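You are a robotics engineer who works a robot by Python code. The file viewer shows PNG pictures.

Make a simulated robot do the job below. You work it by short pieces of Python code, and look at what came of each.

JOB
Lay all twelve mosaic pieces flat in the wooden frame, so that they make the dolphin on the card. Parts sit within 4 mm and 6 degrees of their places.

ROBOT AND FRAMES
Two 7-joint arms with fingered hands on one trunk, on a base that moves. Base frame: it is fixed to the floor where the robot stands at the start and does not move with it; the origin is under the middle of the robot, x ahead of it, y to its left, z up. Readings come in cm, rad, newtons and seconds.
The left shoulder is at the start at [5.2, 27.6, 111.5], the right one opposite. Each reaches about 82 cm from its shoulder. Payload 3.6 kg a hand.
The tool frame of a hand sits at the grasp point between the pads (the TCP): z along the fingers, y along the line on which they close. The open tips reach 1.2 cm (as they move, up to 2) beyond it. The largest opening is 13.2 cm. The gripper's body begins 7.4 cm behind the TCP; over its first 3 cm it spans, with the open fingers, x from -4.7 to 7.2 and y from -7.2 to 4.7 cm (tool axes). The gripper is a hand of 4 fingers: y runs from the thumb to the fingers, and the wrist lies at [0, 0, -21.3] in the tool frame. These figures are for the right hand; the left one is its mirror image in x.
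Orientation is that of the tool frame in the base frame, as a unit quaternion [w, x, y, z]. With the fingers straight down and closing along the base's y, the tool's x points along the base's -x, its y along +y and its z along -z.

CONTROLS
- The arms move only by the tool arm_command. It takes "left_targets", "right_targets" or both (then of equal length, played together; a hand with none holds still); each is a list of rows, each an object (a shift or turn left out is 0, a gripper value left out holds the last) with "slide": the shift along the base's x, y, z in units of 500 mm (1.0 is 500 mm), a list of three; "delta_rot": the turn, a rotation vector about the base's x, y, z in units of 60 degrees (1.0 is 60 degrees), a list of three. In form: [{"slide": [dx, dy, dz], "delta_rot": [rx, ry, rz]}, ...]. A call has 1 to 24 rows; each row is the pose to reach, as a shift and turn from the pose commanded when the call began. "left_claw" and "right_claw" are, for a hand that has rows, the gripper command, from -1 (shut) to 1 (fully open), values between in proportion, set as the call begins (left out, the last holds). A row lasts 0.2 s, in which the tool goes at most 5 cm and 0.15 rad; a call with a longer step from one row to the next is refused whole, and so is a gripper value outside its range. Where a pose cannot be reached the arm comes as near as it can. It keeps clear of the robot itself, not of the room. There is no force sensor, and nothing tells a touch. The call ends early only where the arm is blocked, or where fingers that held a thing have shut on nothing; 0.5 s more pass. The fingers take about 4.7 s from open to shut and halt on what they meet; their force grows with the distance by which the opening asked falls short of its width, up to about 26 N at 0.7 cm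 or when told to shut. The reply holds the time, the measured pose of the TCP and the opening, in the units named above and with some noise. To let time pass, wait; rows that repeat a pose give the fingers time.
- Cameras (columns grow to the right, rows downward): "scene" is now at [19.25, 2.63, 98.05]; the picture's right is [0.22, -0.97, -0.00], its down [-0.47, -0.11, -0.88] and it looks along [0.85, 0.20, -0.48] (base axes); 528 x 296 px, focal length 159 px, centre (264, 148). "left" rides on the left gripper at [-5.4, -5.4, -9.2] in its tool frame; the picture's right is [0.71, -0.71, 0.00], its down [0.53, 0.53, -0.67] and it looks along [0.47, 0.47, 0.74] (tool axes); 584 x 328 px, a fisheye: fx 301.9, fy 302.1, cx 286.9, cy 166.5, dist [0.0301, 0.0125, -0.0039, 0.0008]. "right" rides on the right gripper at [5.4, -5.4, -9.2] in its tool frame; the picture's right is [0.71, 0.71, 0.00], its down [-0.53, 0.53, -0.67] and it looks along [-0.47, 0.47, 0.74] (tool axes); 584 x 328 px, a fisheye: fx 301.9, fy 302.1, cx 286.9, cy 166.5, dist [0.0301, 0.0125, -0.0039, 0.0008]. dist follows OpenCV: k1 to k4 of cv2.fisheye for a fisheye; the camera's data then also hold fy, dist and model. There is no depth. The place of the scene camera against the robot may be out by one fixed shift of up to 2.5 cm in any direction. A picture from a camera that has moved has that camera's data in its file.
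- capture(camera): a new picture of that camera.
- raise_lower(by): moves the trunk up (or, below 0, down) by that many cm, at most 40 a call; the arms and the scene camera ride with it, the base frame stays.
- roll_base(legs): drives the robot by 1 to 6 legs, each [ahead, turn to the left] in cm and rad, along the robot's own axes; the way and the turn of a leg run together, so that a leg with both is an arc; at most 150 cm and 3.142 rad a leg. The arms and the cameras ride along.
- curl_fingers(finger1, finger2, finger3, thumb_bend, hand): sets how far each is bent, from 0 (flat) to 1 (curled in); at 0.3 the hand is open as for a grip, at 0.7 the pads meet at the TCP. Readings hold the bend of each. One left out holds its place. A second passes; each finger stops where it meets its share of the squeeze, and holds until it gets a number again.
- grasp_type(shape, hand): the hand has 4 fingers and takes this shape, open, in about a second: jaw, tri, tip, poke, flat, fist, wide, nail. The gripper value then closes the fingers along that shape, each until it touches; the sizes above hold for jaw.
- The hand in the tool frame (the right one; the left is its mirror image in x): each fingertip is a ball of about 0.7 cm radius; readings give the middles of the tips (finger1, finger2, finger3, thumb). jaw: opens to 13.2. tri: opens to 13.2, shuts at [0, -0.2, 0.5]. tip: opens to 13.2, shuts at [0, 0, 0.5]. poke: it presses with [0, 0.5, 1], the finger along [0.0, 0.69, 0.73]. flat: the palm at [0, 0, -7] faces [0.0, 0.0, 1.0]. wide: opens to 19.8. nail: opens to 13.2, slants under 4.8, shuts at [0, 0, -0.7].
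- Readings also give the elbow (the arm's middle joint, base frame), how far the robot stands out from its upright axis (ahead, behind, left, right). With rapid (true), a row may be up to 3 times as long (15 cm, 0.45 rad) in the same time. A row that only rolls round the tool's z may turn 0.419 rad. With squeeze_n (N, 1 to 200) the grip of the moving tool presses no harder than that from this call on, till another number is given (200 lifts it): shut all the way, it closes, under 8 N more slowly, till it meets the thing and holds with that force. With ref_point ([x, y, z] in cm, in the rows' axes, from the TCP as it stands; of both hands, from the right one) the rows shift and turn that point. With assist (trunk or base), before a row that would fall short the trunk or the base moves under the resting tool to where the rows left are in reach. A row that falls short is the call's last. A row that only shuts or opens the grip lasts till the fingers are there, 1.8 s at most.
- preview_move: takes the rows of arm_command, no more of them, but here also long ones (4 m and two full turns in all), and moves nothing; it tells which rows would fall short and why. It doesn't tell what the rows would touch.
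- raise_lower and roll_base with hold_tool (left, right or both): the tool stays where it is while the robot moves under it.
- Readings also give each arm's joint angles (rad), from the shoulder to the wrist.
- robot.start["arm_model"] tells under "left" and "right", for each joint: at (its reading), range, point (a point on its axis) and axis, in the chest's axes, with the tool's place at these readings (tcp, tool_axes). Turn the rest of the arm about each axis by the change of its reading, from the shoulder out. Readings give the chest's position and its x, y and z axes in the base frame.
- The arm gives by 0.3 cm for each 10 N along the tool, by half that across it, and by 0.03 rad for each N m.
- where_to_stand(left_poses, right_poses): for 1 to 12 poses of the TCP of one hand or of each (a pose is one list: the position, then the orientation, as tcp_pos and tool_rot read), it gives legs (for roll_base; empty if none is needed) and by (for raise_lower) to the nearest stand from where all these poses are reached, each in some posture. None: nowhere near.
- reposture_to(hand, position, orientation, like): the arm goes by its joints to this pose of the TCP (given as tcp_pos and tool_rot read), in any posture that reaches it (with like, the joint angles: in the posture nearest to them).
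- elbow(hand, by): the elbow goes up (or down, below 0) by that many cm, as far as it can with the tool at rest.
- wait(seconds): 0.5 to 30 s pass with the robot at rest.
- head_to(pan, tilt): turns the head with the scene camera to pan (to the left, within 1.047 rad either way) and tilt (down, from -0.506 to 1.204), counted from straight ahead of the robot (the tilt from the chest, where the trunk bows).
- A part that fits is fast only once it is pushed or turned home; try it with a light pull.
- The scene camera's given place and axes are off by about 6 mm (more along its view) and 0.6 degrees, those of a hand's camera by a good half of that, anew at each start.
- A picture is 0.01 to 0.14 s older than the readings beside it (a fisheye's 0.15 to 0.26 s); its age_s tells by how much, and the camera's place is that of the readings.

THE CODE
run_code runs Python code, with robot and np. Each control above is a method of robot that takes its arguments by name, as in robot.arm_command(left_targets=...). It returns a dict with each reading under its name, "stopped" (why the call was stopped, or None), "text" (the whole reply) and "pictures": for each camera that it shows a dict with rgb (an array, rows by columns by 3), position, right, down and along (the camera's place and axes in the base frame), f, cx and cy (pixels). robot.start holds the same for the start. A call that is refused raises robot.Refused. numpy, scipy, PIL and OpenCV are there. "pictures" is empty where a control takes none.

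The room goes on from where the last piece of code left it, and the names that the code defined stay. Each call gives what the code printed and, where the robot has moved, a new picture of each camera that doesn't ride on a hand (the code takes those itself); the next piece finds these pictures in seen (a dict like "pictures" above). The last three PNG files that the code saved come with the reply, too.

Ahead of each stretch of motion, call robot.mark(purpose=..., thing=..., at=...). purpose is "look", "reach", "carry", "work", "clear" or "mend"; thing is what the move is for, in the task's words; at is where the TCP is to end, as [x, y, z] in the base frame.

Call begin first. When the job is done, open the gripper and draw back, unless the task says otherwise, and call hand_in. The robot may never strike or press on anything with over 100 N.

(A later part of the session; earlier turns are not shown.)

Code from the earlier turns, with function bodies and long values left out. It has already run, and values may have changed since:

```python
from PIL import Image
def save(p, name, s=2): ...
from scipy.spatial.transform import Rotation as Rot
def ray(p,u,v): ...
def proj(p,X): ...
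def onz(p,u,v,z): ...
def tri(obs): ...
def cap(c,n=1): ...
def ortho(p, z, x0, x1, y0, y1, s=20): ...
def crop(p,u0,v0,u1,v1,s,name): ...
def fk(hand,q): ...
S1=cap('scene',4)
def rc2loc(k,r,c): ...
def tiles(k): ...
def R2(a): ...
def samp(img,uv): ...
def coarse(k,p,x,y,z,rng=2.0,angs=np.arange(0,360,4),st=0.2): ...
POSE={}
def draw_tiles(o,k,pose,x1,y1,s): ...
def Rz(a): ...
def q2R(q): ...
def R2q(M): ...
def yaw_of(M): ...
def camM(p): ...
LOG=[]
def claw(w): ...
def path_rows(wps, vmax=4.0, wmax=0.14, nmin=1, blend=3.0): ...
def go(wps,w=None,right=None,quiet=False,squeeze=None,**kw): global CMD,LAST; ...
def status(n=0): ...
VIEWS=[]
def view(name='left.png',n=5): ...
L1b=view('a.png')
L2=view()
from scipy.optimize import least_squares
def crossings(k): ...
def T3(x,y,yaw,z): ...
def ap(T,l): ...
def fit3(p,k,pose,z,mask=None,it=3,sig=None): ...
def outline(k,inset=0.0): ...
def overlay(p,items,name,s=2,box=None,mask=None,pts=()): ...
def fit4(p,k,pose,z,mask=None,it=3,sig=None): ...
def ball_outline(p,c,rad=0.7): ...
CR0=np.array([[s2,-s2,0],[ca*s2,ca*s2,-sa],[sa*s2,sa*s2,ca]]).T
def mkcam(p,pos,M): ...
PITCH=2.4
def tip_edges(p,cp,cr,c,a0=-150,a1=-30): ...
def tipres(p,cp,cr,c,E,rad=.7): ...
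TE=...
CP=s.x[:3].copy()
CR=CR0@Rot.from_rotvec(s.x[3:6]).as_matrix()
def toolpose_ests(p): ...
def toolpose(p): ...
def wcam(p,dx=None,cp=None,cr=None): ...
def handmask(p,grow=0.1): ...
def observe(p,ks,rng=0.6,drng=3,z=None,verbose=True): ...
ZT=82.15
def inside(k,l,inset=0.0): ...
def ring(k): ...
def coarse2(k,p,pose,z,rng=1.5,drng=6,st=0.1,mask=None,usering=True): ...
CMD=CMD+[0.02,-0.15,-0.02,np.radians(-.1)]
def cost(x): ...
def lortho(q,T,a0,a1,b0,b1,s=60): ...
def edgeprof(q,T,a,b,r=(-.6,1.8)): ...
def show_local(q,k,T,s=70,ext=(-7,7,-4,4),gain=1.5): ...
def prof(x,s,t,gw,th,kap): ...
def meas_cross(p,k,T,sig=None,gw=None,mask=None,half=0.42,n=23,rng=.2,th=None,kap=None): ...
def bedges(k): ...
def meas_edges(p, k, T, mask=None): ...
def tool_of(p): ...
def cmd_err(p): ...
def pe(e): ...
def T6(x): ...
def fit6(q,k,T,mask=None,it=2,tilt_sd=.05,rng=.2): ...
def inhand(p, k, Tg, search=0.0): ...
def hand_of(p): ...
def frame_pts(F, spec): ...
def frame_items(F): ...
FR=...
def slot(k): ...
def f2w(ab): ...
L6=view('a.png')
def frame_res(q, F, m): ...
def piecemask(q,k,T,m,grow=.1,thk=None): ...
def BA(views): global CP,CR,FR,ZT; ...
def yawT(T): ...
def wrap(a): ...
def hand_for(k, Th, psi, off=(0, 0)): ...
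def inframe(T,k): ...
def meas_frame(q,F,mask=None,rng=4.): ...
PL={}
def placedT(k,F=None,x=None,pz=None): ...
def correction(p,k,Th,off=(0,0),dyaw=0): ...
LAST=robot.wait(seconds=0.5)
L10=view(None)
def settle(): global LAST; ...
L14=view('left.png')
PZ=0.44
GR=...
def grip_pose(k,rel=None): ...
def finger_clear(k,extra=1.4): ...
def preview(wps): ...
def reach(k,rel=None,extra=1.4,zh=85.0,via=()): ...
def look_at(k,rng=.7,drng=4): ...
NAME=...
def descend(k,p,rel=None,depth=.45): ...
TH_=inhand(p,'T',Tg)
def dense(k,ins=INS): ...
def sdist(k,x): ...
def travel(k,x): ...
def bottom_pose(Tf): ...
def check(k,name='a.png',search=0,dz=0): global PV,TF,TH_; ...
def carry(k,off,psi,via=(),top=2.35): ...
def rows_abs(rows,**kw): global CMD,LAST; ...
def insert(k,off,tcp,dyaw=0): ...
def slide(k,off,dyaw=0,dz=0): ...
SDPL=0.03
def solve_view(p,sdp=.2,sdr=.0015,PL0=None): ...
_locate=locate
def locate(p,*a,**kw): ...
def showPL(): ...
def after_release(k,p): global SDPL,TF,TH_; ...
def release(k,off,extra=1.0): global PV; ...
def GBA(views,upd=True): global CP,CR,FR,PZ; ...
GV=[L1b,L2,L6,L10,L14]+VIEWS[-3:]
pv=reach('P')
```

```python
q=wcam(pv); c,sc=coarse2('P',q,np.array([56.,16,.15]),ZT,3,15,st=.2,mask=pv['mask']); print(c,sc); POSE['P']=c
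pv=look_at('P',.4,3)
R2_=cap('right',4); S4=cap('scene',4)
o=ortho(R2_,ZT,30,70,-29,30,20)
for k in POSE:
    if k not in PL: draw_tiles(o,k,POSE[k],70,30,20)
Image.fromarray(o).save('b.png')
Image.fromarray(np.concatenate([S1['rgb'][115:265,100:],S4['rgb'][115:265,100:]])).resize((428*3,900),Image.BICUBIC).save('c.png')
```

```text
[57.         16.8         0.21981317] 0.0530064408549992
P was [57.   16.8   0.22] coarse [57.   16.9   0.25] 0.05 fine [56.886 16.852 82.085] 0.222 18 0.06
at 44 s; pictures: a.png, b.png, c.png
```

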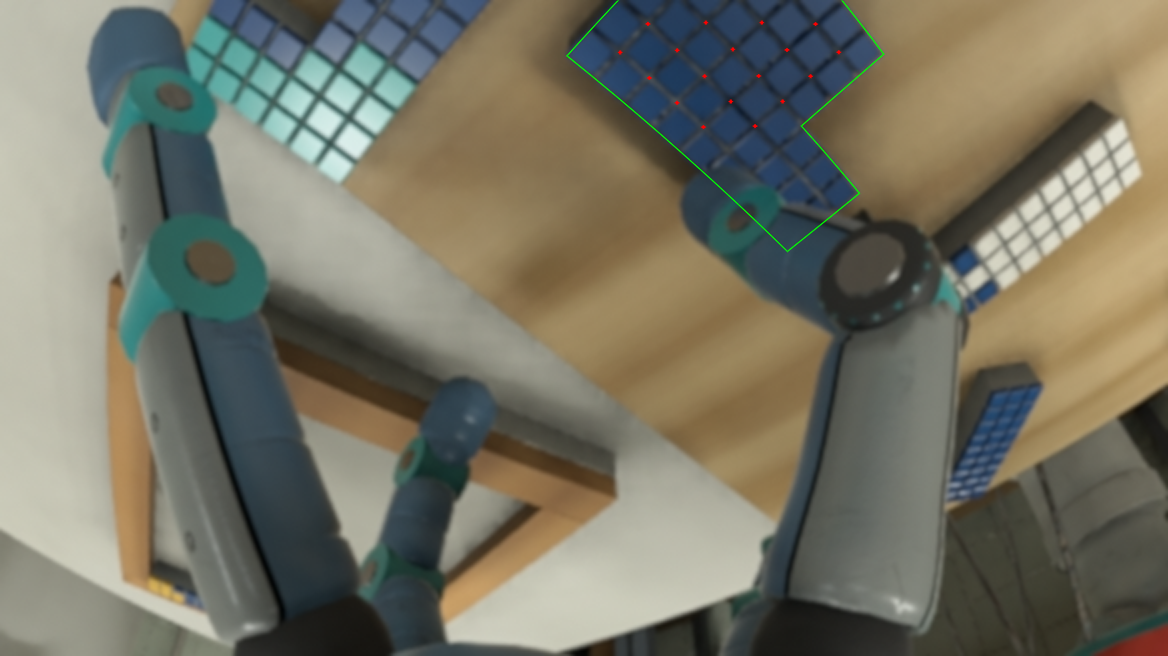

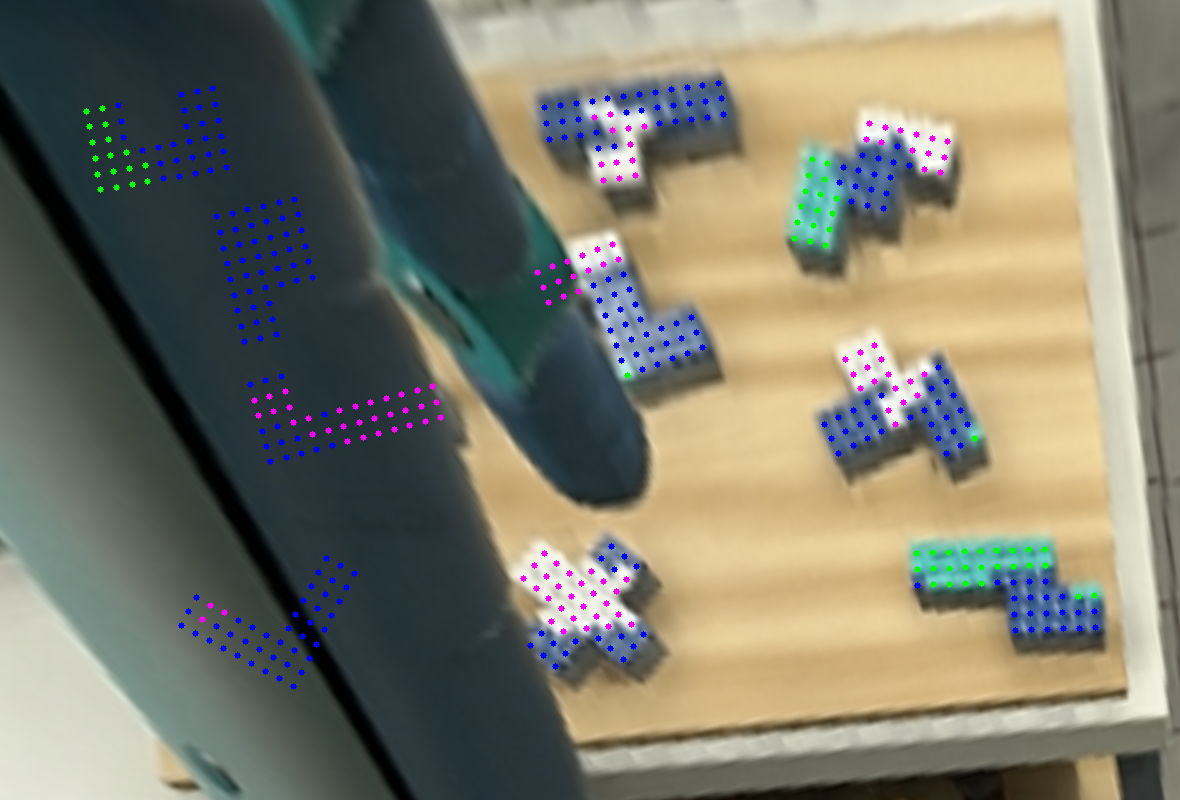

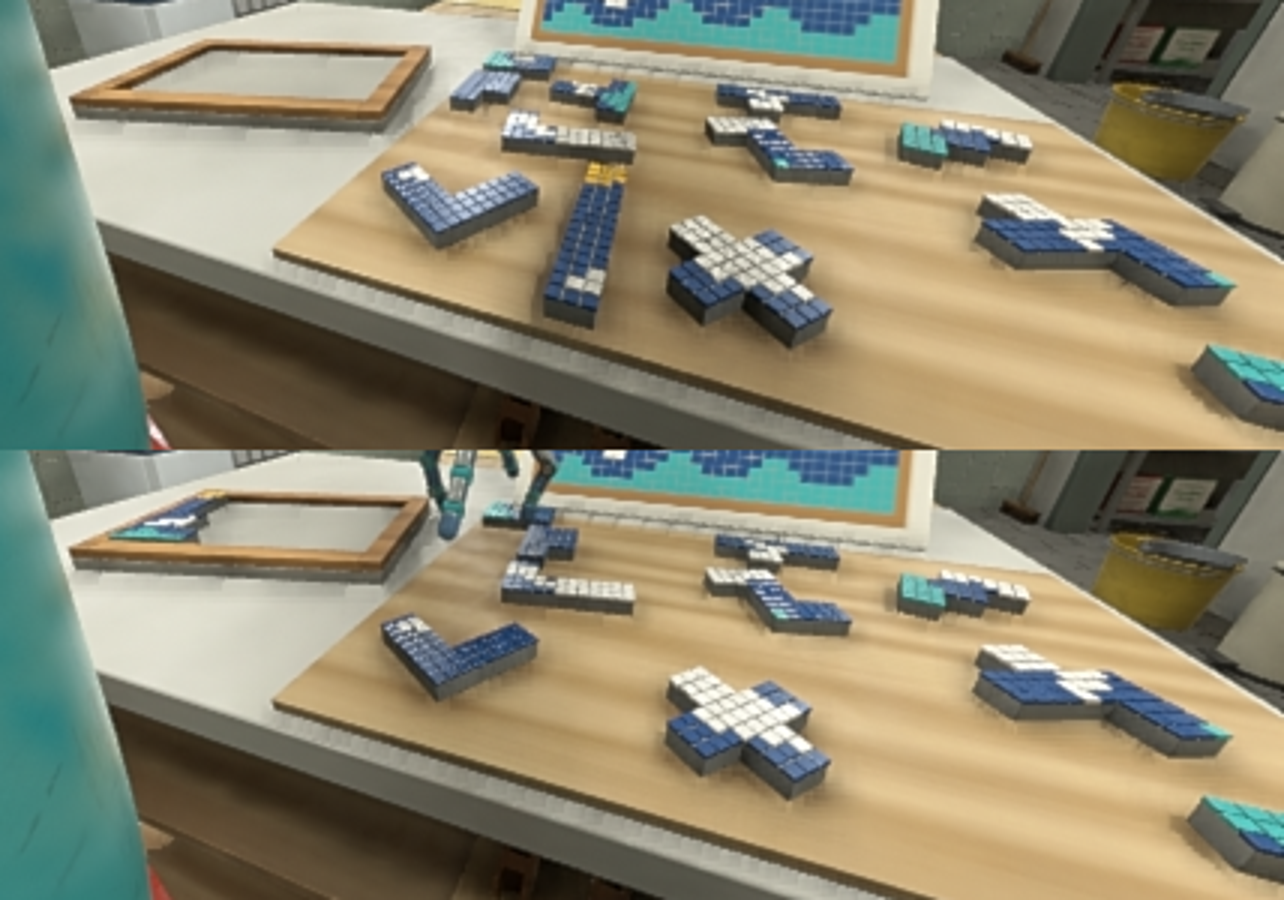

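```python
def GBA(views,fix=None):
    global CP,CR,FR,PZ
    idx=[];x0=[CP,Rot.from_matrix(CR0.T@CR).as_rotvec(),[PZ,.745],FR]; n=16
    for p in views:
        ks=[k for k,m in p.get('pobs',{}).items() if len(m)>=8 and k in p.get('PL',PL)]; idx.append((n,ks)); x0+=[p['dx']]+[p.get('PL',PL)[k] for k in ks]; n+=6+3*len(ks)
    x0=np.concatenate(x0)
    def f(x):
        cp=x[:3];cr=CR0@Rot.from_rotvec(x[3:6]).as_matrix(); F=x[8:16]; res=[(x[:3]-x0[:3])/.07,(x[3:6]-x0[3:6])/.002,[(x[7]-.745)/.02]]
        if fix: res.append([(F[5]+F[6]-19.2-2*fix)/.02])
        res+=[tipres(p,cp,cr,t,E,x[7])/.4 for p,t,E in TE]
        for p,(j,ks) in zip(views,idx):
            dx=x[j:j+6]; res+=[dx[:3]/.08,dx[3:]/.0012]; q=wcam(p,dx,cp,cr); res.append(frame_res(q,F,p['fm'])/.5)
            for i,k in enumerate(ks):
                m=p['pobs'][k]; res.append(((proj(q,ap(placedT(k,F,x[j+6+3*i:j+9+3*i],x[6]),m[:,:2]))-m[:,2:4])/np.maximum(.4,m[:,7:8]*30)).ravel())
        return np.concatenate(res)
    s=least_squares(f,x0,loss='soft_l1',x_scale='jac'); x=s.x; sd=np.sqrt(np.diag(np.linalg.inv(s.jac.T@s.jac)))
    print('GBA',np.round(x[:16],4),'\n sd',np.round(sd[:16],4),'rms',np.sqrt(np.mean(s.fun**2)))
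    CP=x[:3].copy();CR=CR0@Rot.from_rotvec(x[3:6]).as_matrix();PZ=x[6];FR=x[8:16].copy()
    for p,(j,ks) in zip(views,idx):
        p['dx']=x[j:j+6].copy(); p['PL']=p.get('PL',{k:v.copy() for k,v in PL.items()})
        for i,k in enumerate(ks): p['PL'][k]=x[j+6+3*i:j+9+3*i].copy()
GBA(GV,.055); after_release('T',PV); THK=1.32
pv=look_at('P',.2,1); print(finger_clear('P'))
k='P'; g,pl=grip_pose(k); H=hand_of(pv); d=np.array([g[0]-H[0,3],g[1]-H[1,3],pv['T'][2,3]+.48-H[2,3],wrap(g[2]-yawT(H))])
robot.mark(purpose='reach',thing=NAME[k],at=[float(g[0]),float(g[1]),82.6])
go([CMD+d*[1,1,0,1],CMD+d],vmax=1.6,blend=1.0); settle()
p=view('left.png'); Tg=np.linalg.inv(T3(*g,.48))@T3(*POSE[k],0); print(np.round(Tg[:3,3],2)); TH_=inhand(p,k,Tg,.3)
```

```text
GBA [-5.6201 -5.8361 -8.9542  0.007  -0.0113  0.0046  0.4103  0.7474 49.932  43.7066  0.3558 82.0667  0.912   7.251  12.0481  1.9885] 
 sd [0.0398 0.0394 0.0549 0.0008 0.0011 0.0013 0.0312 0.0187 0.0459 0.0491 0.0017 0.0684 0.0068 0.0146 0.0154 0.0069] rms 0.2577319747981781
located: rms 0.34 sd [0.008 0.018 0.013][0.07 0.06 0.07] n 58 {'I': 20, 'T': 28} dx [-0.046 -0.011  0.044][-0.04  0.01 -0.01] cmd err [-0.198  0.106  0.163][0.11 0.1  0.07]
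in hand T [ 0.095 -0.929 -1.137] yaw 90.27 tilt [ 0.07 -0.35] 28 0.18
T off (up,left) [0.076 0.107] top above rim 0.387 yaw -0.24 tilt [-0.29 -0.2 ]
laid: {'I': (-0.01, 0.03, 0.3), 'T': (0.07, 0.09, -0.2)}
P was [56.886 16.852  0.222] coarse [56.99 16.85  0.24] 0.06 fine [56.896 16.831 82.089] 0.222 18 0.06
[(4.74, 'U'), (6.47, 'U')]
t 46.1 rows 7 cmd [56.91 16.47 82.45] 12.8 err [-0.03  0.28  0.21] -0.03 tilt [-0.22 -0.14] w 6.0 tips [0.0, 3.69, 0.63] [0.04, -3.74, 0.5] q [0.995, 1.487, -1.141, 1.95, -1.604, 1.309, -0.117] elb [45.18, 41.92, 111.66]
[ 0.    0.24 -0.48]
in hand P [ 0.111  0.082 -0.598] yaw -0.08 tilt [-0.43 -0.02] 31 0.2
at 47 s; pictures: scene, a.png, left.png
```

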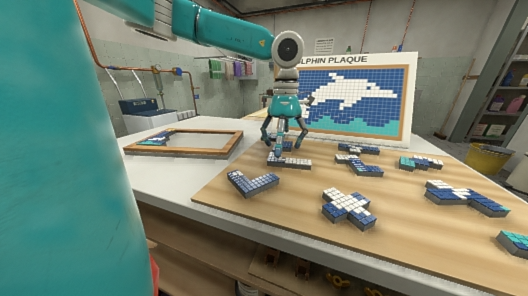

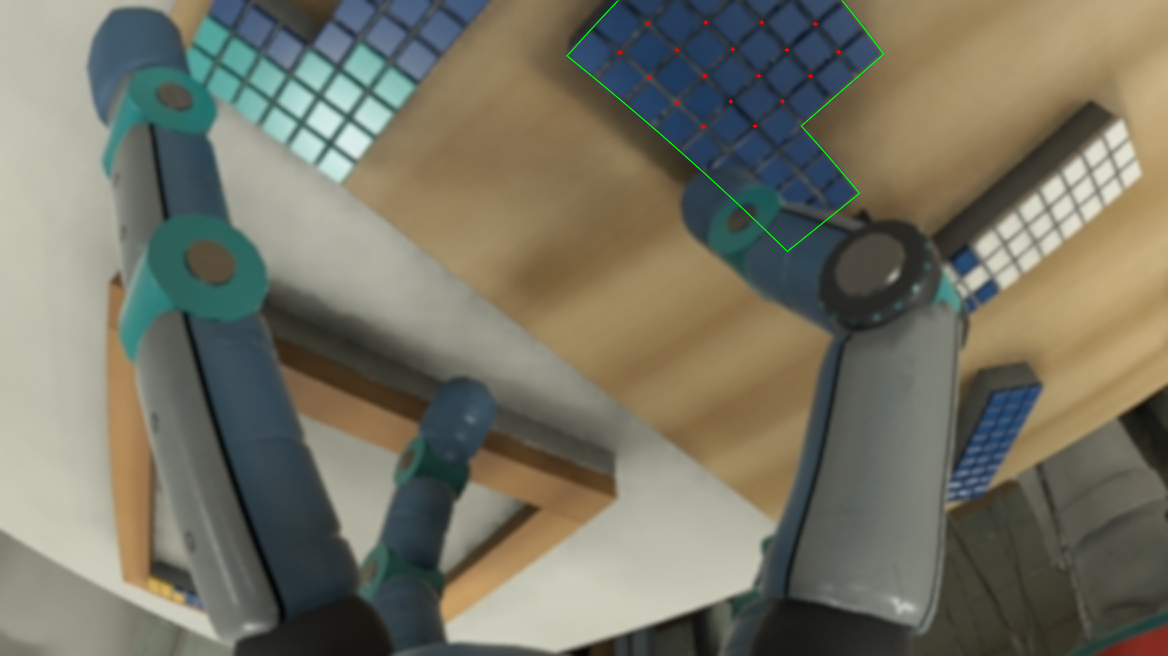

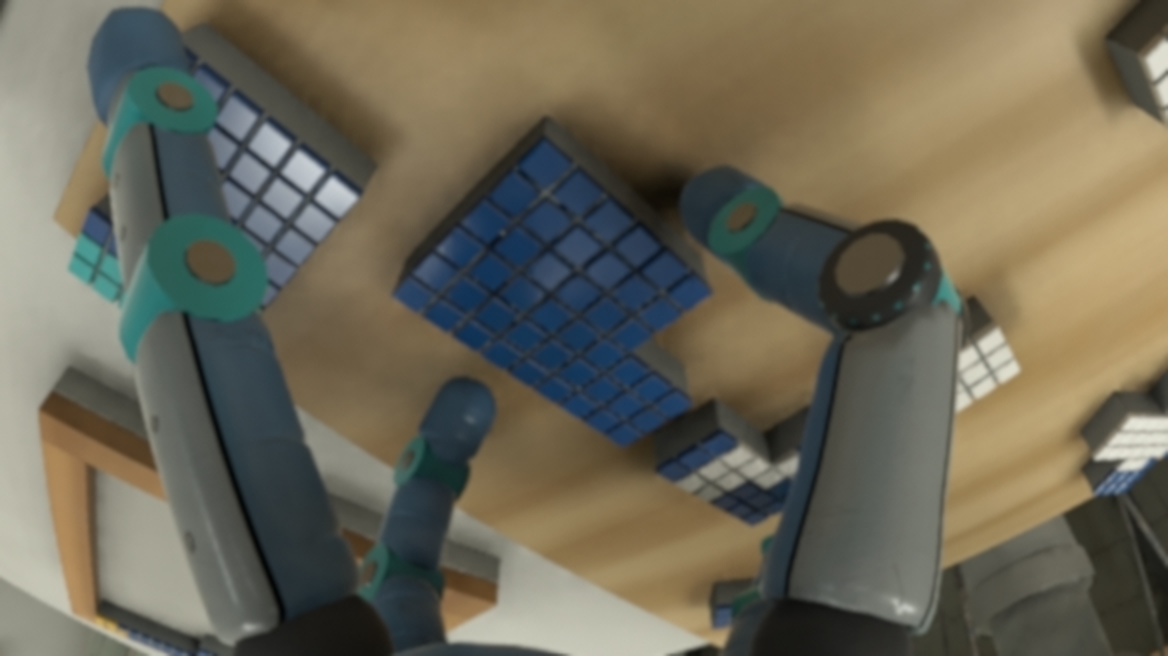

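```python
def pinch(k,Tg,Tm=None):
    global TH_
    d=np.zeros(4)
    if Tm is not None: d[:3]=Rz(CMD[3])@(Tm[:3,3]-Tg[:3,3])
    rows_abs([CMD+d,CMD+d] if Tm is not None else [CMD],left_claw=claw(GR[k][1]*PITCH-.95),squeeze_n=10); settle()
    p=view('left.png'); TH_=inhand(p,k,Tg,.2); print('expected',np.round(Tg[:3,3],2),'w',LAST['left_width'],LAST['left_fingertips'])
    assert abs(LAST['left_width']-(GR[k][1]*PITCH-.5))<.35 and np.abs(TH_[:2,2]).max()<.04 and TH_[2,3]>-.62
pinch('P',Tg,TH_)
carry('P',(.08,-.22),np.radians(20))
```

```text
t 47.5 rows 2 cmd [57.05 16.34 82.33] 12.8 err [-0.06  0.23  0.18] -0.03 tilt [-0.22 -0.14] w 4.35 tips [0.02, 2.9, 0.51] [-0.01, -2.92, 0.61] q [0.997, 1.478, -1.143, 1.941, -1.606, 1.311, -0.117] elb [45.14, 41.75, 111.66]
in hand P [ 0.011  0.216 -0.455] yaw 0.22 tilt [-0.22  0.1 ] 28 0.22
expected [ 0.    0.24 -0.48] w 4.4 [[-8.68, 0.04, -0.17], [0.02, 2.76, 0.44], [8.81, 0.0, -0.21], [0.03, -2.85, 0.5]]
t 51.1 rows 13 cmd [51.44 51.69 84.67] 20.3 err [-0.07  0.28  0.24] -0.13 tilt [0.19 0.27] w 4.39 tips [0.02, 2.76, 0.44] [0.03, -2.85, 0.5] q [0.812, 2.222, -1.621, 1.765, -1.012, 0.834, -1.19] elb [28.69, 50.24, 124.52]
in hand P [-0.002  0.26  -0.483] yaw 0.21 tilt [0.43 0.23] 28 0.2
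located: rms 0.26 sd [0.018 0.025 0.021][0.07 0.07 0.07] n 100 {'I': 6, 'T': 9} dx [ 0.095  0.085 -0.017][-0.04 -0.01  0.02] cmd err [0.035 0.388 0.222][ 0.14 -0.16 -0.11]
P off (up,left) [0.287 0.126] top above rim 2.345 yaw -0.01 tilt [0.23 0.15]
bottom off [0.281 0.123] gap (np.float64(-0.18059172432811366), 'rim') {'up': (0.0, 'rim'), 'down': (0.0, 'rim'), 'left': (0.0, 'rim'), 'right': (0.0, 'rim')} TCP over rim 2.828
at 52 s; pictures: scene, left.png, a.png
```

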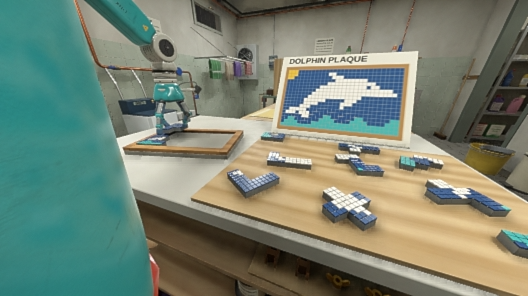

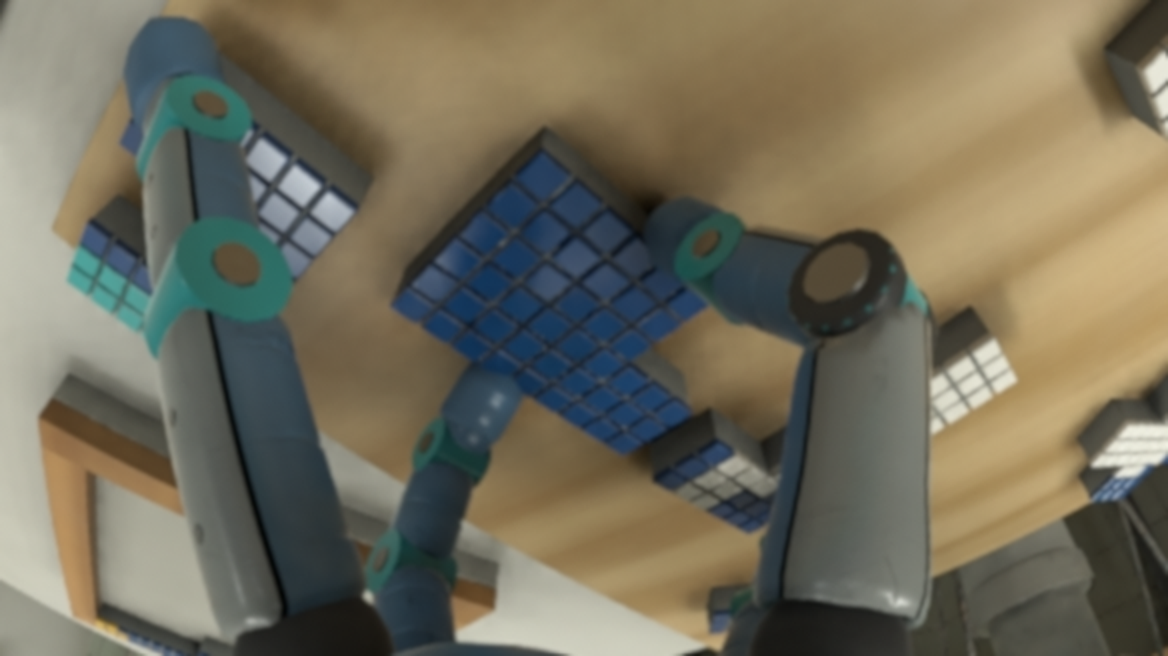

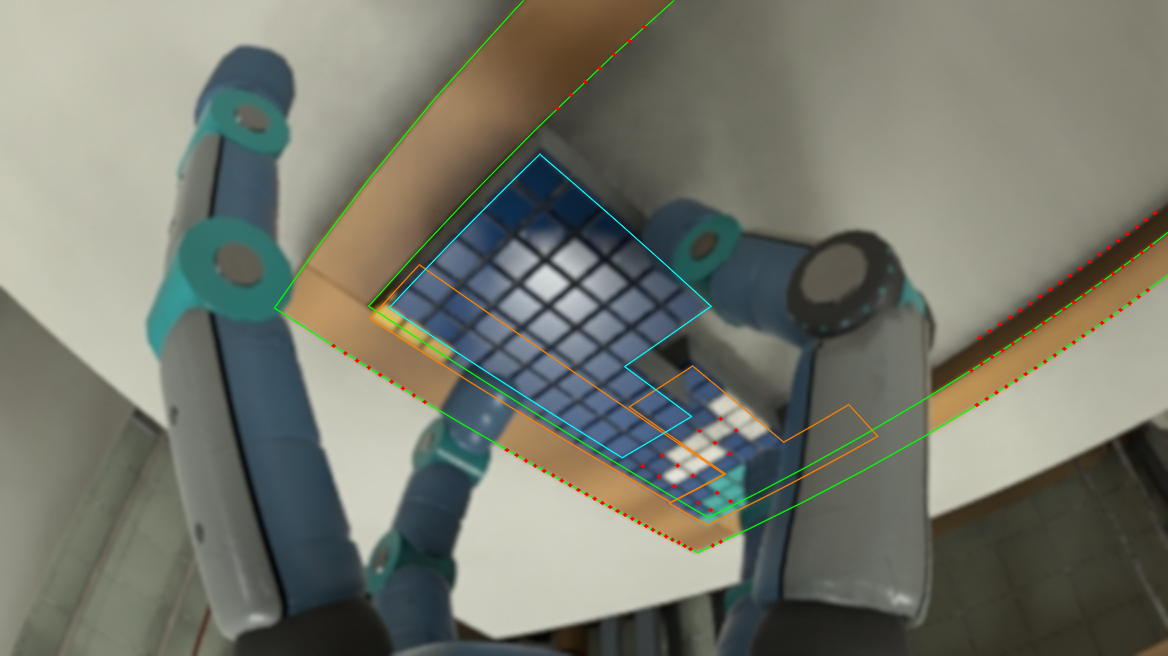

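```python
showPL()
insert('P',(0.07,-.14),1.93); showPL()
```

```text
laid: {'I': (-0.04, 0.04, 0.2), 'T': (0.05, 0.09, -0.4)}
corr [-0.101 -0.316 -0.898  0.   ]
t 53.1 rows 6 cmd [51.34 51.37 83.77] 20.3 err [-0.01 -0.08  0.18] -0.14 tilt [0.07 0.25] w 4.39 tips [0.02, 2.76, 0.44] [0.03, -2.85, 0.5] q [0.799, 2.206, -1.623, 1.784, -1.033, 0.803, -1.159] elb [29.19, 50.4, 124.27]
in hand P [-0.005  0.263 -0.487] yaw 0.23 tilt [0.45 0.22] 28 0.23
located: rms 0.38 sd [0.011 0.024 0.016][0.06 0.06 0.07] n 109 {'I': 15, 'T': 12} dx [ 0.052  0.099 -0.049][-0.11  0.02  0.06] cmd err [-0.025  0.077  0.145][ 0.08 -0.13 -0.02]
P off (up,left) [-0.087 -0.402] top above rim 1.366 yaw 0.12 tilt [0.31 0.19]
bottom off [-0.094 -0.407] gap (-0.012568599910455702, 'T') {'up': (0.0, 'T'), 'down': (0.0, 'T'), 'left': (0.0, 'T'), 'right': (0.0, 'T')} TCP over rim 1.853
laid: {'I': (-0.03, 0.03, 0.2), 'T': (0.01, 0.1, -0.2)}
at 54 s; pictures: scene, a.png
```

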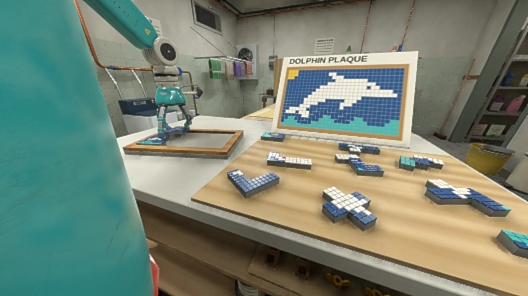

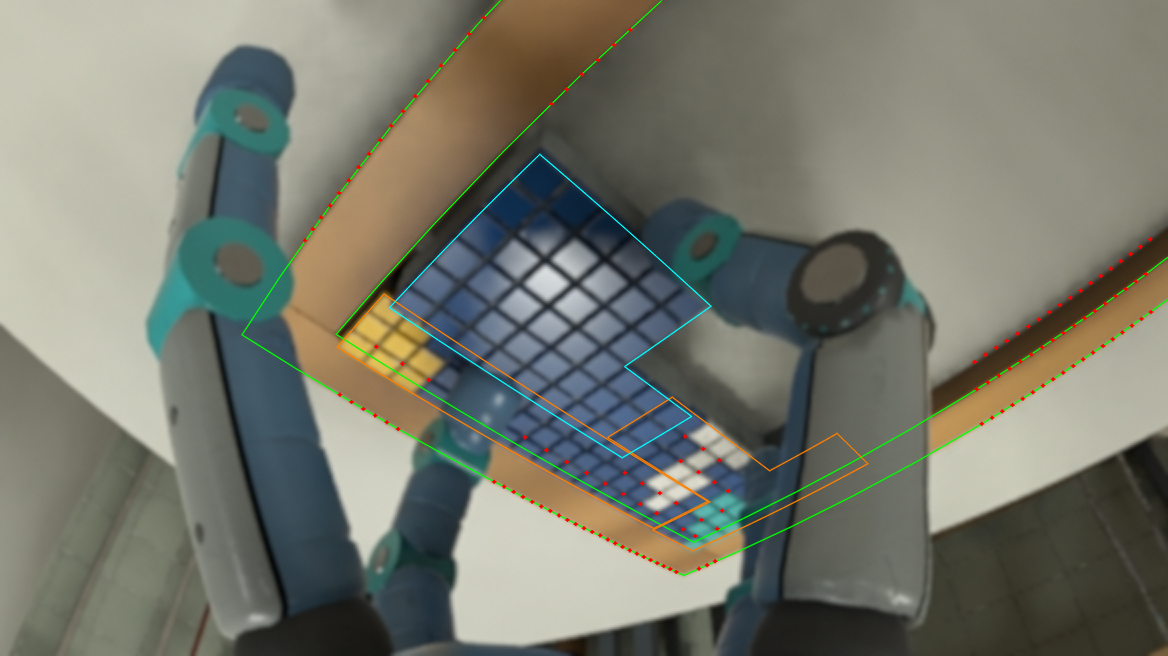

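```python
slide('P',(0.0,.08),dz=.03); settle(); SDPL=.06; check('P'); SDPL=.03; showPL()
for c_,rd in LOG[-12:]:
    t,M,_=fk('left',rd['left_joint angles']); A=np.array(rd['chest axes']).T
    print(rd['t'],np.round(c_[:3],2),np.round(rd['left_tcp_pos']-c_[:3],2),np.round(A@t+rd['chest position']-c_[:3],2),rd['robot x, y, heading'],rd['chest position'])
```

```text
slide [-0.078  0.491  0.03  -0.002]
t 54.4 rows 4 cmd [51.27 51.86 83.8 ] 20.2 err [-0.11  0.06  0.09] -0.02 tilt [0.19 0.27] w 4.39 tips [0.02, 2.76, 0.44] [0.03, -2.85, 0.5] q [0.799, 2.208, -1.637, 1.772, -1.018, 0.798, -1.185] elb [29.46, 49.91, 124.21]
in hand P [-0.002  0.257 -0.484] yaw 0.32 tilt [1.02 0.25] 28 0.19
located: rms 0.38 sd [0.012 0.028 0.018][0.08 0.06 0.08] n 104 {'I': 15, 'T': 10} dx [ 0.075  0.116 -0.042][-0.13  0.02  0.13] cmd err [-0.116  0.149  0.073][ 0.06 -0.14  0.11]
P off (up,left) [-0.047  0.177] top above rim 1.327 yaw 0.22 tilt [0.86 0.24]
bottom off [-0.067  0.172] gap (0.009583661186237064, 'I') {'up': (0.16, 'rim'), 'down': (0.03, 'T'), 'left': (0.01, 'I'), 'right': (0.59, '-')} TCP over rim 1.81
laid: {'I': (-0.03, 0.07, 0.2), 'T': (0.01, 0.1, -0.1)}
29.9 [58.26 13.   82.43] [-0.24  0.1   0.11] [-0.17  0.09  0.37] [1.13, 2.03, -0.532] [2.19, 1.47, 109.54]
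31.4 [58.26 13.   82.43] [-0.25  0.11  0.11] [-0.12  0.18  0.41] [1.13, 2.03, -0.532] [2.19, 1.47, 109.54]
35.1 [43.71 50.22 84.69] [-0.13  0.11  0.14] [-0.24  0.03  0.2 ] [1.13, 2.03, -0.532] [2.12, 1.51, 109.42]
37.0 [43.99 50.18 83.43] [-0.3   0.1   0.09] [-0.26 -0.01  0.17] [1.13, 2.03, -0.532] [2.11, 1.51, 109.43]
38.4 [43.81 50.42 83.43] [-0.16  0.13  0.09] [-0.16  0.06  0.15] [1.13, 2.03, -0.532] [2.1, 1.51, 109.43]
39.9 [43.81 50.42 83.43] [-0.17  0.14  0.11] [-0.24  0.15  0.18] [1.13, 2.03, -0.532] [2.09, 1.5, 109.43]
43.6 [55.43 22.19 85.  ] [0.13 0.11 0.1 ] [0.02 0.17 0.21] [1.13, 2.03, -0.532] [2.07, 1.56, 109.57]
46.1 [56.91 16.47 82.45] [-0.03  0.28  0.21] [-0.1   0.21  0.41] [1.13, 2.03, -0.532] [2.07, 1.56, 109.57]
47.5 [57.05 16.34 82.33] [-0.06  0.23  0.18] [-0.11  0.16  0.38] [1.13, 2.03, -0.532] [2.07, 1.55, 109.57]
51.1 [51.44 51.69 84.67] [-0.07  0.28  0.24] [-0.18  0.24  0.34] [1.13, 2.03, -0.532] [2.03, 1.51, 109.49]
53.1 [51.34 51.37 83.77] [-0.01 -0.08  0.18] [-0.19 -0.03  0.27] [1.13, 2.03, -0.532] [2.03, 1.51, 109.49]
54.4 [51.27 51.86 83.8 ] [-0.11  0.06  0.09] [-0.27  0.07  0.18] [1.13, 2.03, -0.532] [2.03, 1.51, 109.49]
at 55 s; pictures: scene, a.png
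```

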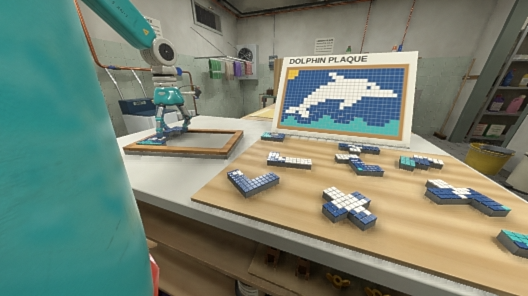

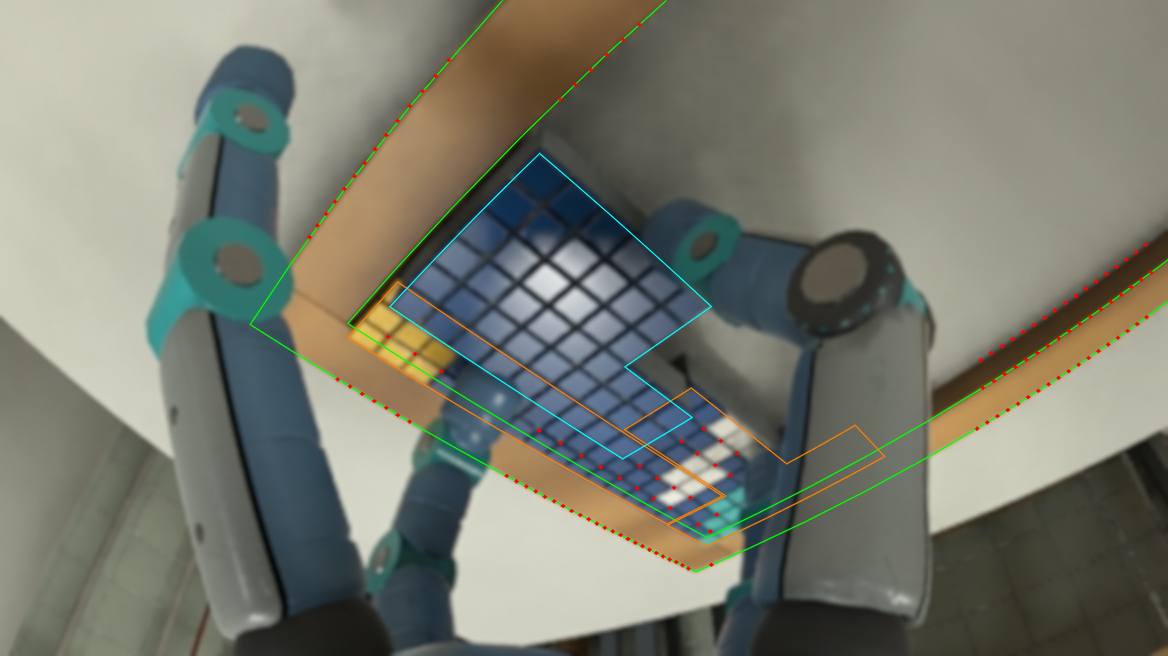

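```python
release('P',(-.06,.15))
def board_check(name='b.png'):
    S4=cap('scene',3); Image.fromarray(np.concatenate([S1['rgb'][115:265,100:],S4['rgb'][115:265,100:]])).resize((428*2,600),Image.BICUBIC).save(name)
board_check()
def prev_k(k,rel=None,turn=0):
    g,pl=grip_pose(k,rel); g[2]+=turn*2*np.pi
    print(k,rel,round(np.degrees(g[2])),round(np.degrees(pl[2])),preview([[*g[:2],88,g[2]],[*g[:2],82.4,g[2]],[*pl[:2],88,pl[2]],[*pl[:2],83.4,pl[2]]]).split('left fingertips')[0])
prev_k('W',90); prev_k('W',-90)
```

```text
t 56.6 rows 1 cmd [51.27 51.86 83.8 ] 20.2 err [-0.09  0.05  0.1 ] -0.02 tilt [0.07 0.25] w 5.69 tips [0.06, 3.51, 0.41] [0.04, -3.53, 0.44] q [0.799, 2.208, -1.635, 1.772, -1.018, 0.799, -1.183] elb [29.46, 49.91, 124.21]
located: rms 0.42 sd [0.009 0.021 0.014][0.06 0.06 0.07] n 112 {'I': 25, 'T': 15, 'P': 31} dx [ 0.073  0.122 -0.045][-0.09  0.04  0.13] cmd err [-0.084  0.128  0.092][ 0.1  -0.13  0.13]
in hand P [-0.089  0.111 -1.438] yaw -0.97 tilt [0.29 0.26] 31 0.19
P off (up,left) [-0.108  0.003] top above rim 0.392 yaw -1.05 tilt [0.13 0.22]
laid: {'I': (-0.04, 0.06, 0.1), 'T': (-0.03, 0.1, -0.4), 'P': (-0.1, -0.01, -1.1)}
W 90 -13 110 every row is in reach

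W -90 -193 -70 left hand would fall short: row 4, 5, 6 (row 4: joint 7 at its end (1 is at the shoulder); short by 9.6 cm and 0.541 rad; another posture of the arm reaches the last pose; with assist the robot looks for a place from which the rows are in reach)
at 57 s; pictures: scene, a.png, b.png
```

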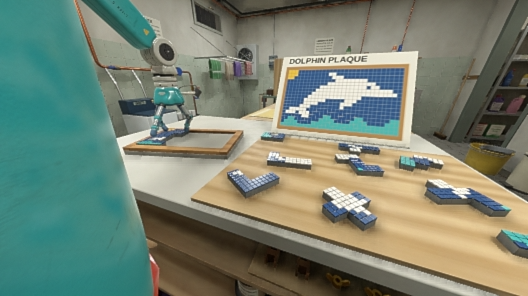

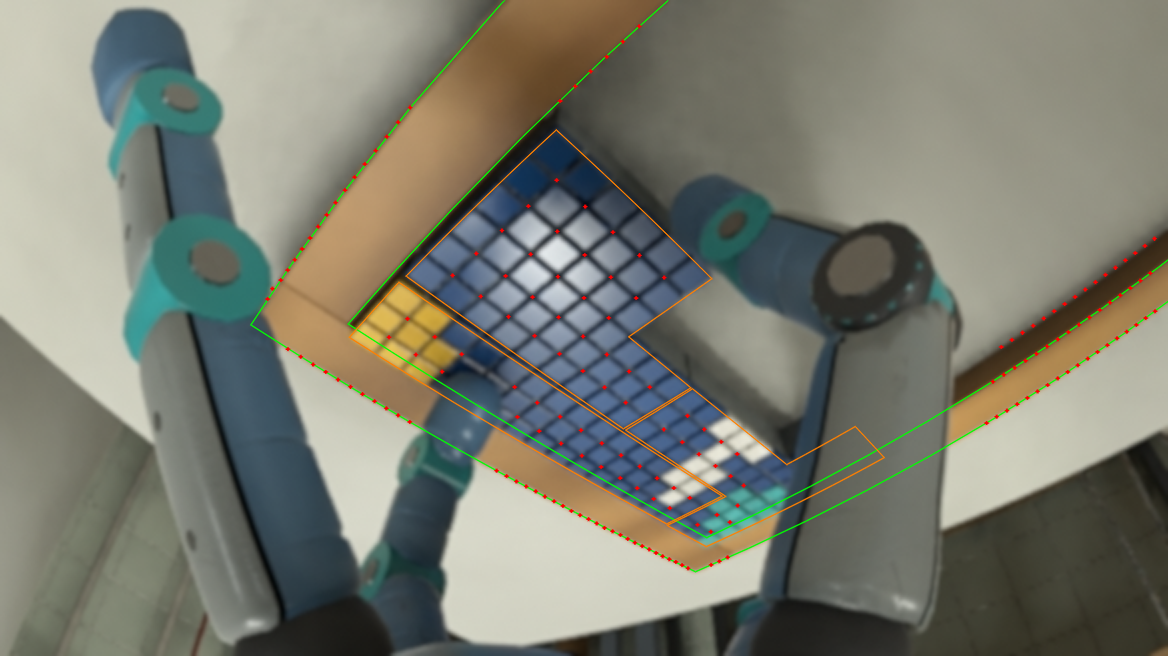

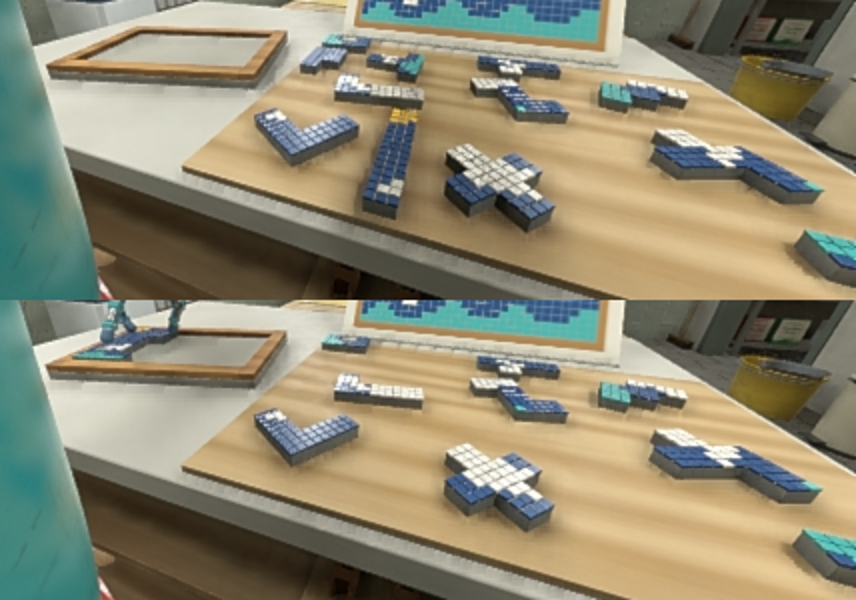

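```python
GR['X']=((2,3),3,-90); prev_k('X')
pv=reach('X')
assert len(pv['obs']['X'])>18 and abs(pv['T'][2,3]-ZT)<.3
Tg=descend('X',pv,depth=.42); pinch('X',Tg)
```

```text
X None 51 -70 every row is in reach

t 60.8 rows 17 cmd [39.69  0.81 85.  ] 50.9 err [-0.11  0.11  0.23] 0.01 tilt [-0.11 -0.31] w 8.39 tips [-0.06, 4.94, 0.54] [0.02, -4.89, 0.45] q [1.15, 0.963, -1.096, 2.281, -1.733, 1.63, 1.368] elb [49.86, 27.82, 105.49]
X was [39.687  0.812  2.459] coarse [39.69  0.71  2.46] 0.1 fine [39.571  0.699 82.088] 2.461 28 0.14
t 62.8 rows 5 cmd [39.81  0.67 82.25] 51.0 err [-0.04  0.11  0.15] -0.21 tilt [-0.16 -0.2 ] w 8.39 tips [-0.06, 4.94, 0.54] [0.02, -4.89, 0.45] q [1.098, 0.946, -1.14, 2.253, -1.817, 1.595, 1.344] elb [49.95, 27.95, 103.61]
t 64.3 rows 1 cmd [39.81  0.67 82.25] 51.0 err [-0.04  0.12  0.15] -0.21 tilt [-0.16 -0.2 ] w 6.58 tips [0.06, 4.0, 0.47] [0.03, -3.86, 0.41] q [1.098, 0.946, -1.14, 2.253, -1.817, 1.595, 1.344] elb [49.95, 27.95, 103.61]
in hand X [-0.146  0.055 -0.316] yaw 90.12 tilt [-0.14  0.06] 24 0.12
expected [ 0.    0.   -0.42] w 6.58 [[-8.07, 0.02, 0.12], [0.06, 4.0, 0.47], [8.48, 0.07, -0.04], [0.03, -3.86, 0.41]]
at 65 s; pictures: scene, a.png, left.png
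```

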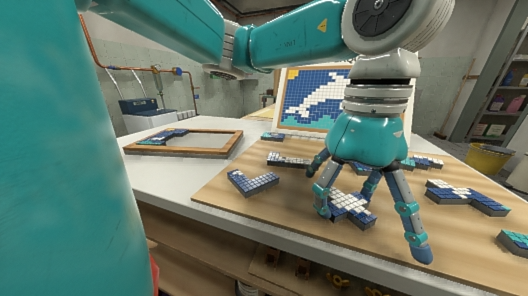

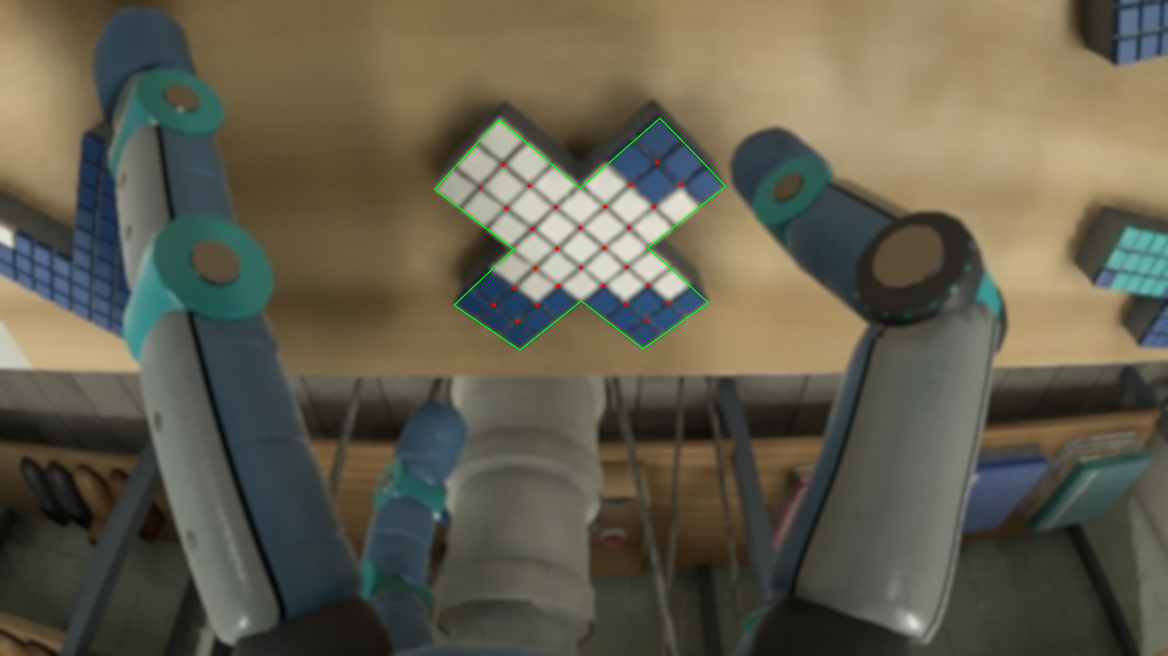

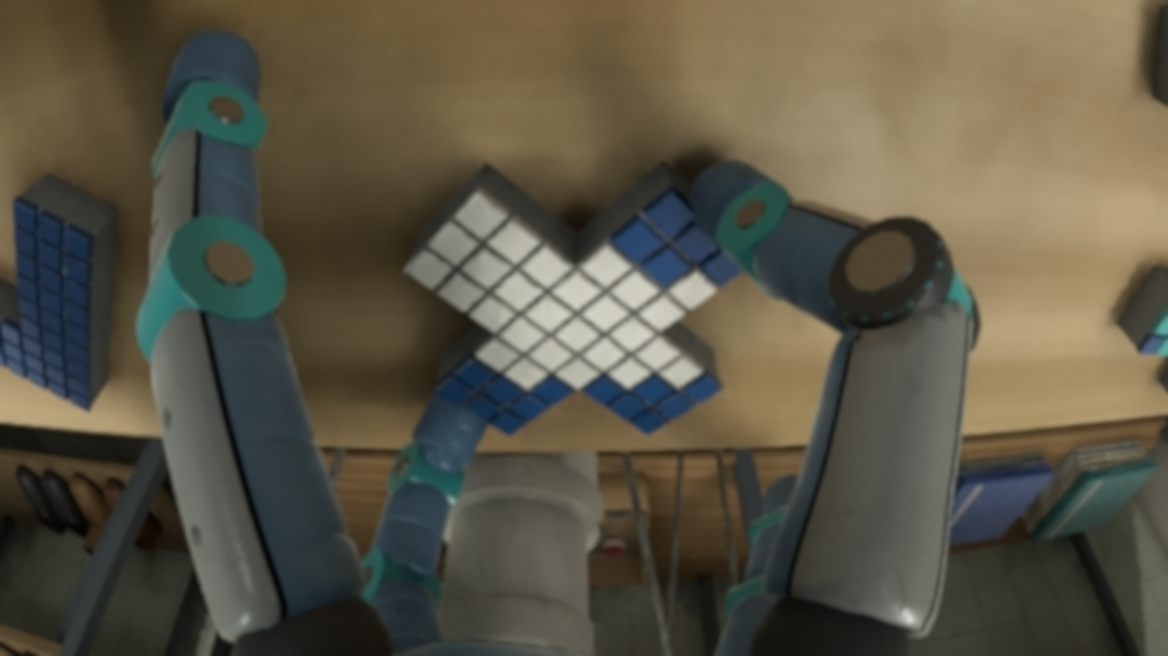

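```python
robot.mark(purpose='carry',thing=NAME['X'],at=[*map(float,f2w(slot('X'))),82.9])
LAST=robot.curl_fingers(finger1=0,finger3=0,hand='left'); print(LAST['left_width'],LAST['left_fingertips'],LAST['left_bend'],LAST['stopped'])
p=view('left.png'); TH_=inhand(p,'X',TH_)
assert LAST['left_width']<6.8
ECMD=np.array([-.15,.13,.2,0,0,0])
carry('X',(-.5,-.45),np.radians(-70)); showPL()
```

```text
7.87 [[-8.5, -0.04, 0.02], [0.06, 4.0, 0.47], [8.81, 0.02, -0.24], [0.03, -3.86, 0.41]] [0.17, 0.5, 0.14, 0.5] None
in hand X [-0.149  0.057 -0.32 ] yaw 90.14 tilt [-0.15  0.07] 24 0.11
Traceback (most recent call last):
  File "code44", line 5, in <module>
    assert LAST['left_width']<6.8
           ^^^^^^^^^^^^^^^^^^^^^^
AssertionError
at 66 s; pictures: scene, left.png
```

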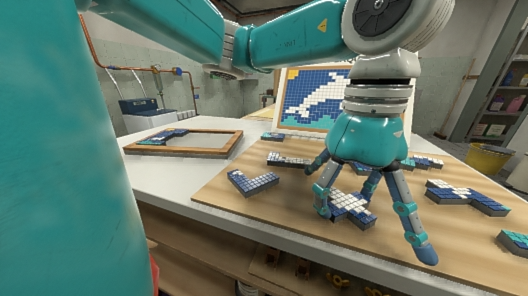

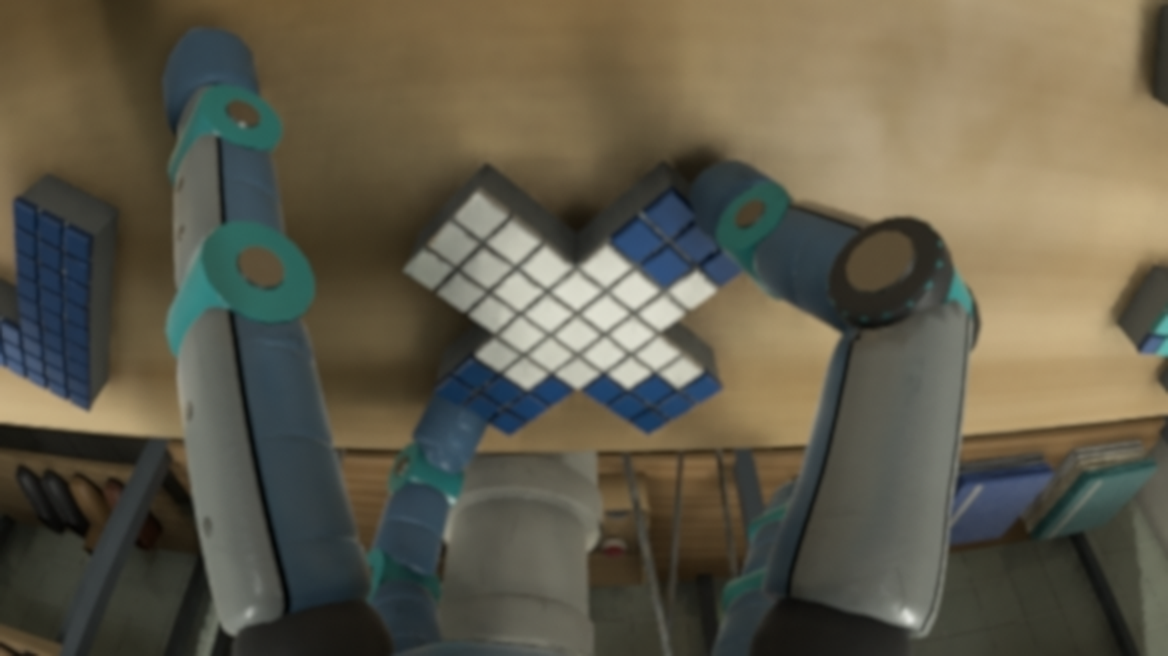

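```python
ECMD=np.array([-.15,.13,.2,0,0,0])
carry('X',(-.5,-.45),np.radians(-70)); showPL(); print(LAST['left_fingertips'])
```

```text
t 70.0 rows 19 cmd [49.64 46.62 84.54] -69.8 err [-0.22 -0.01  0.08] 0.21 tilt [-0.07 -0.09] w 7.87 tips [0.06, 4.0, 0.47] [0.03, -3.86, 0.41] q [0.796, 2.258, -1.553, 1.974, -1.155, 0.801, -2.515] elb [28.17, 49.94, 125.54]
in hand X [-0.135  0.039 -0.3  ] yaw 90.09 tilt [-0.09 -0.1 ] 24 0.13
located: rms 0.48 sd [0.016 0.017 0.008][0.06 0.07 0.07] n 109 {'I': 16, 'T': 4, 'P': 13} dx [-0.093 -0.004 -0.031][-0.08 -0.05  0.34] cmd err [-0.284  0.148  0.227][0.02 0.07 0.1 ]
X off (up,left) [-0.636 -0.397] top above rim 2.397 yaw 0.05 tilt [-0.04  0.05]
bottom off [-0.635 -0.398] gap (0.48600502259901485, 'P') {'up': (0.59, '-'), 'down': (0.59, '-'), 'left': (0.49, 'P'), 'right': (0.59, '-')} TCP over rim 2.697
laid: {'I': (-0.0, 0.05, 0.1), 'T': (-0.02, 0.09, -0.4), 'P': (-0.05, -0.01, -1.2)}
[[-8.5, -0.04, 0.02], [0.06, 4.0, 0.47], [8.99, -0.01, -0.39], [0.03, -3.86, 0.41]]
at 70 s; pictures: scene, a.png
```

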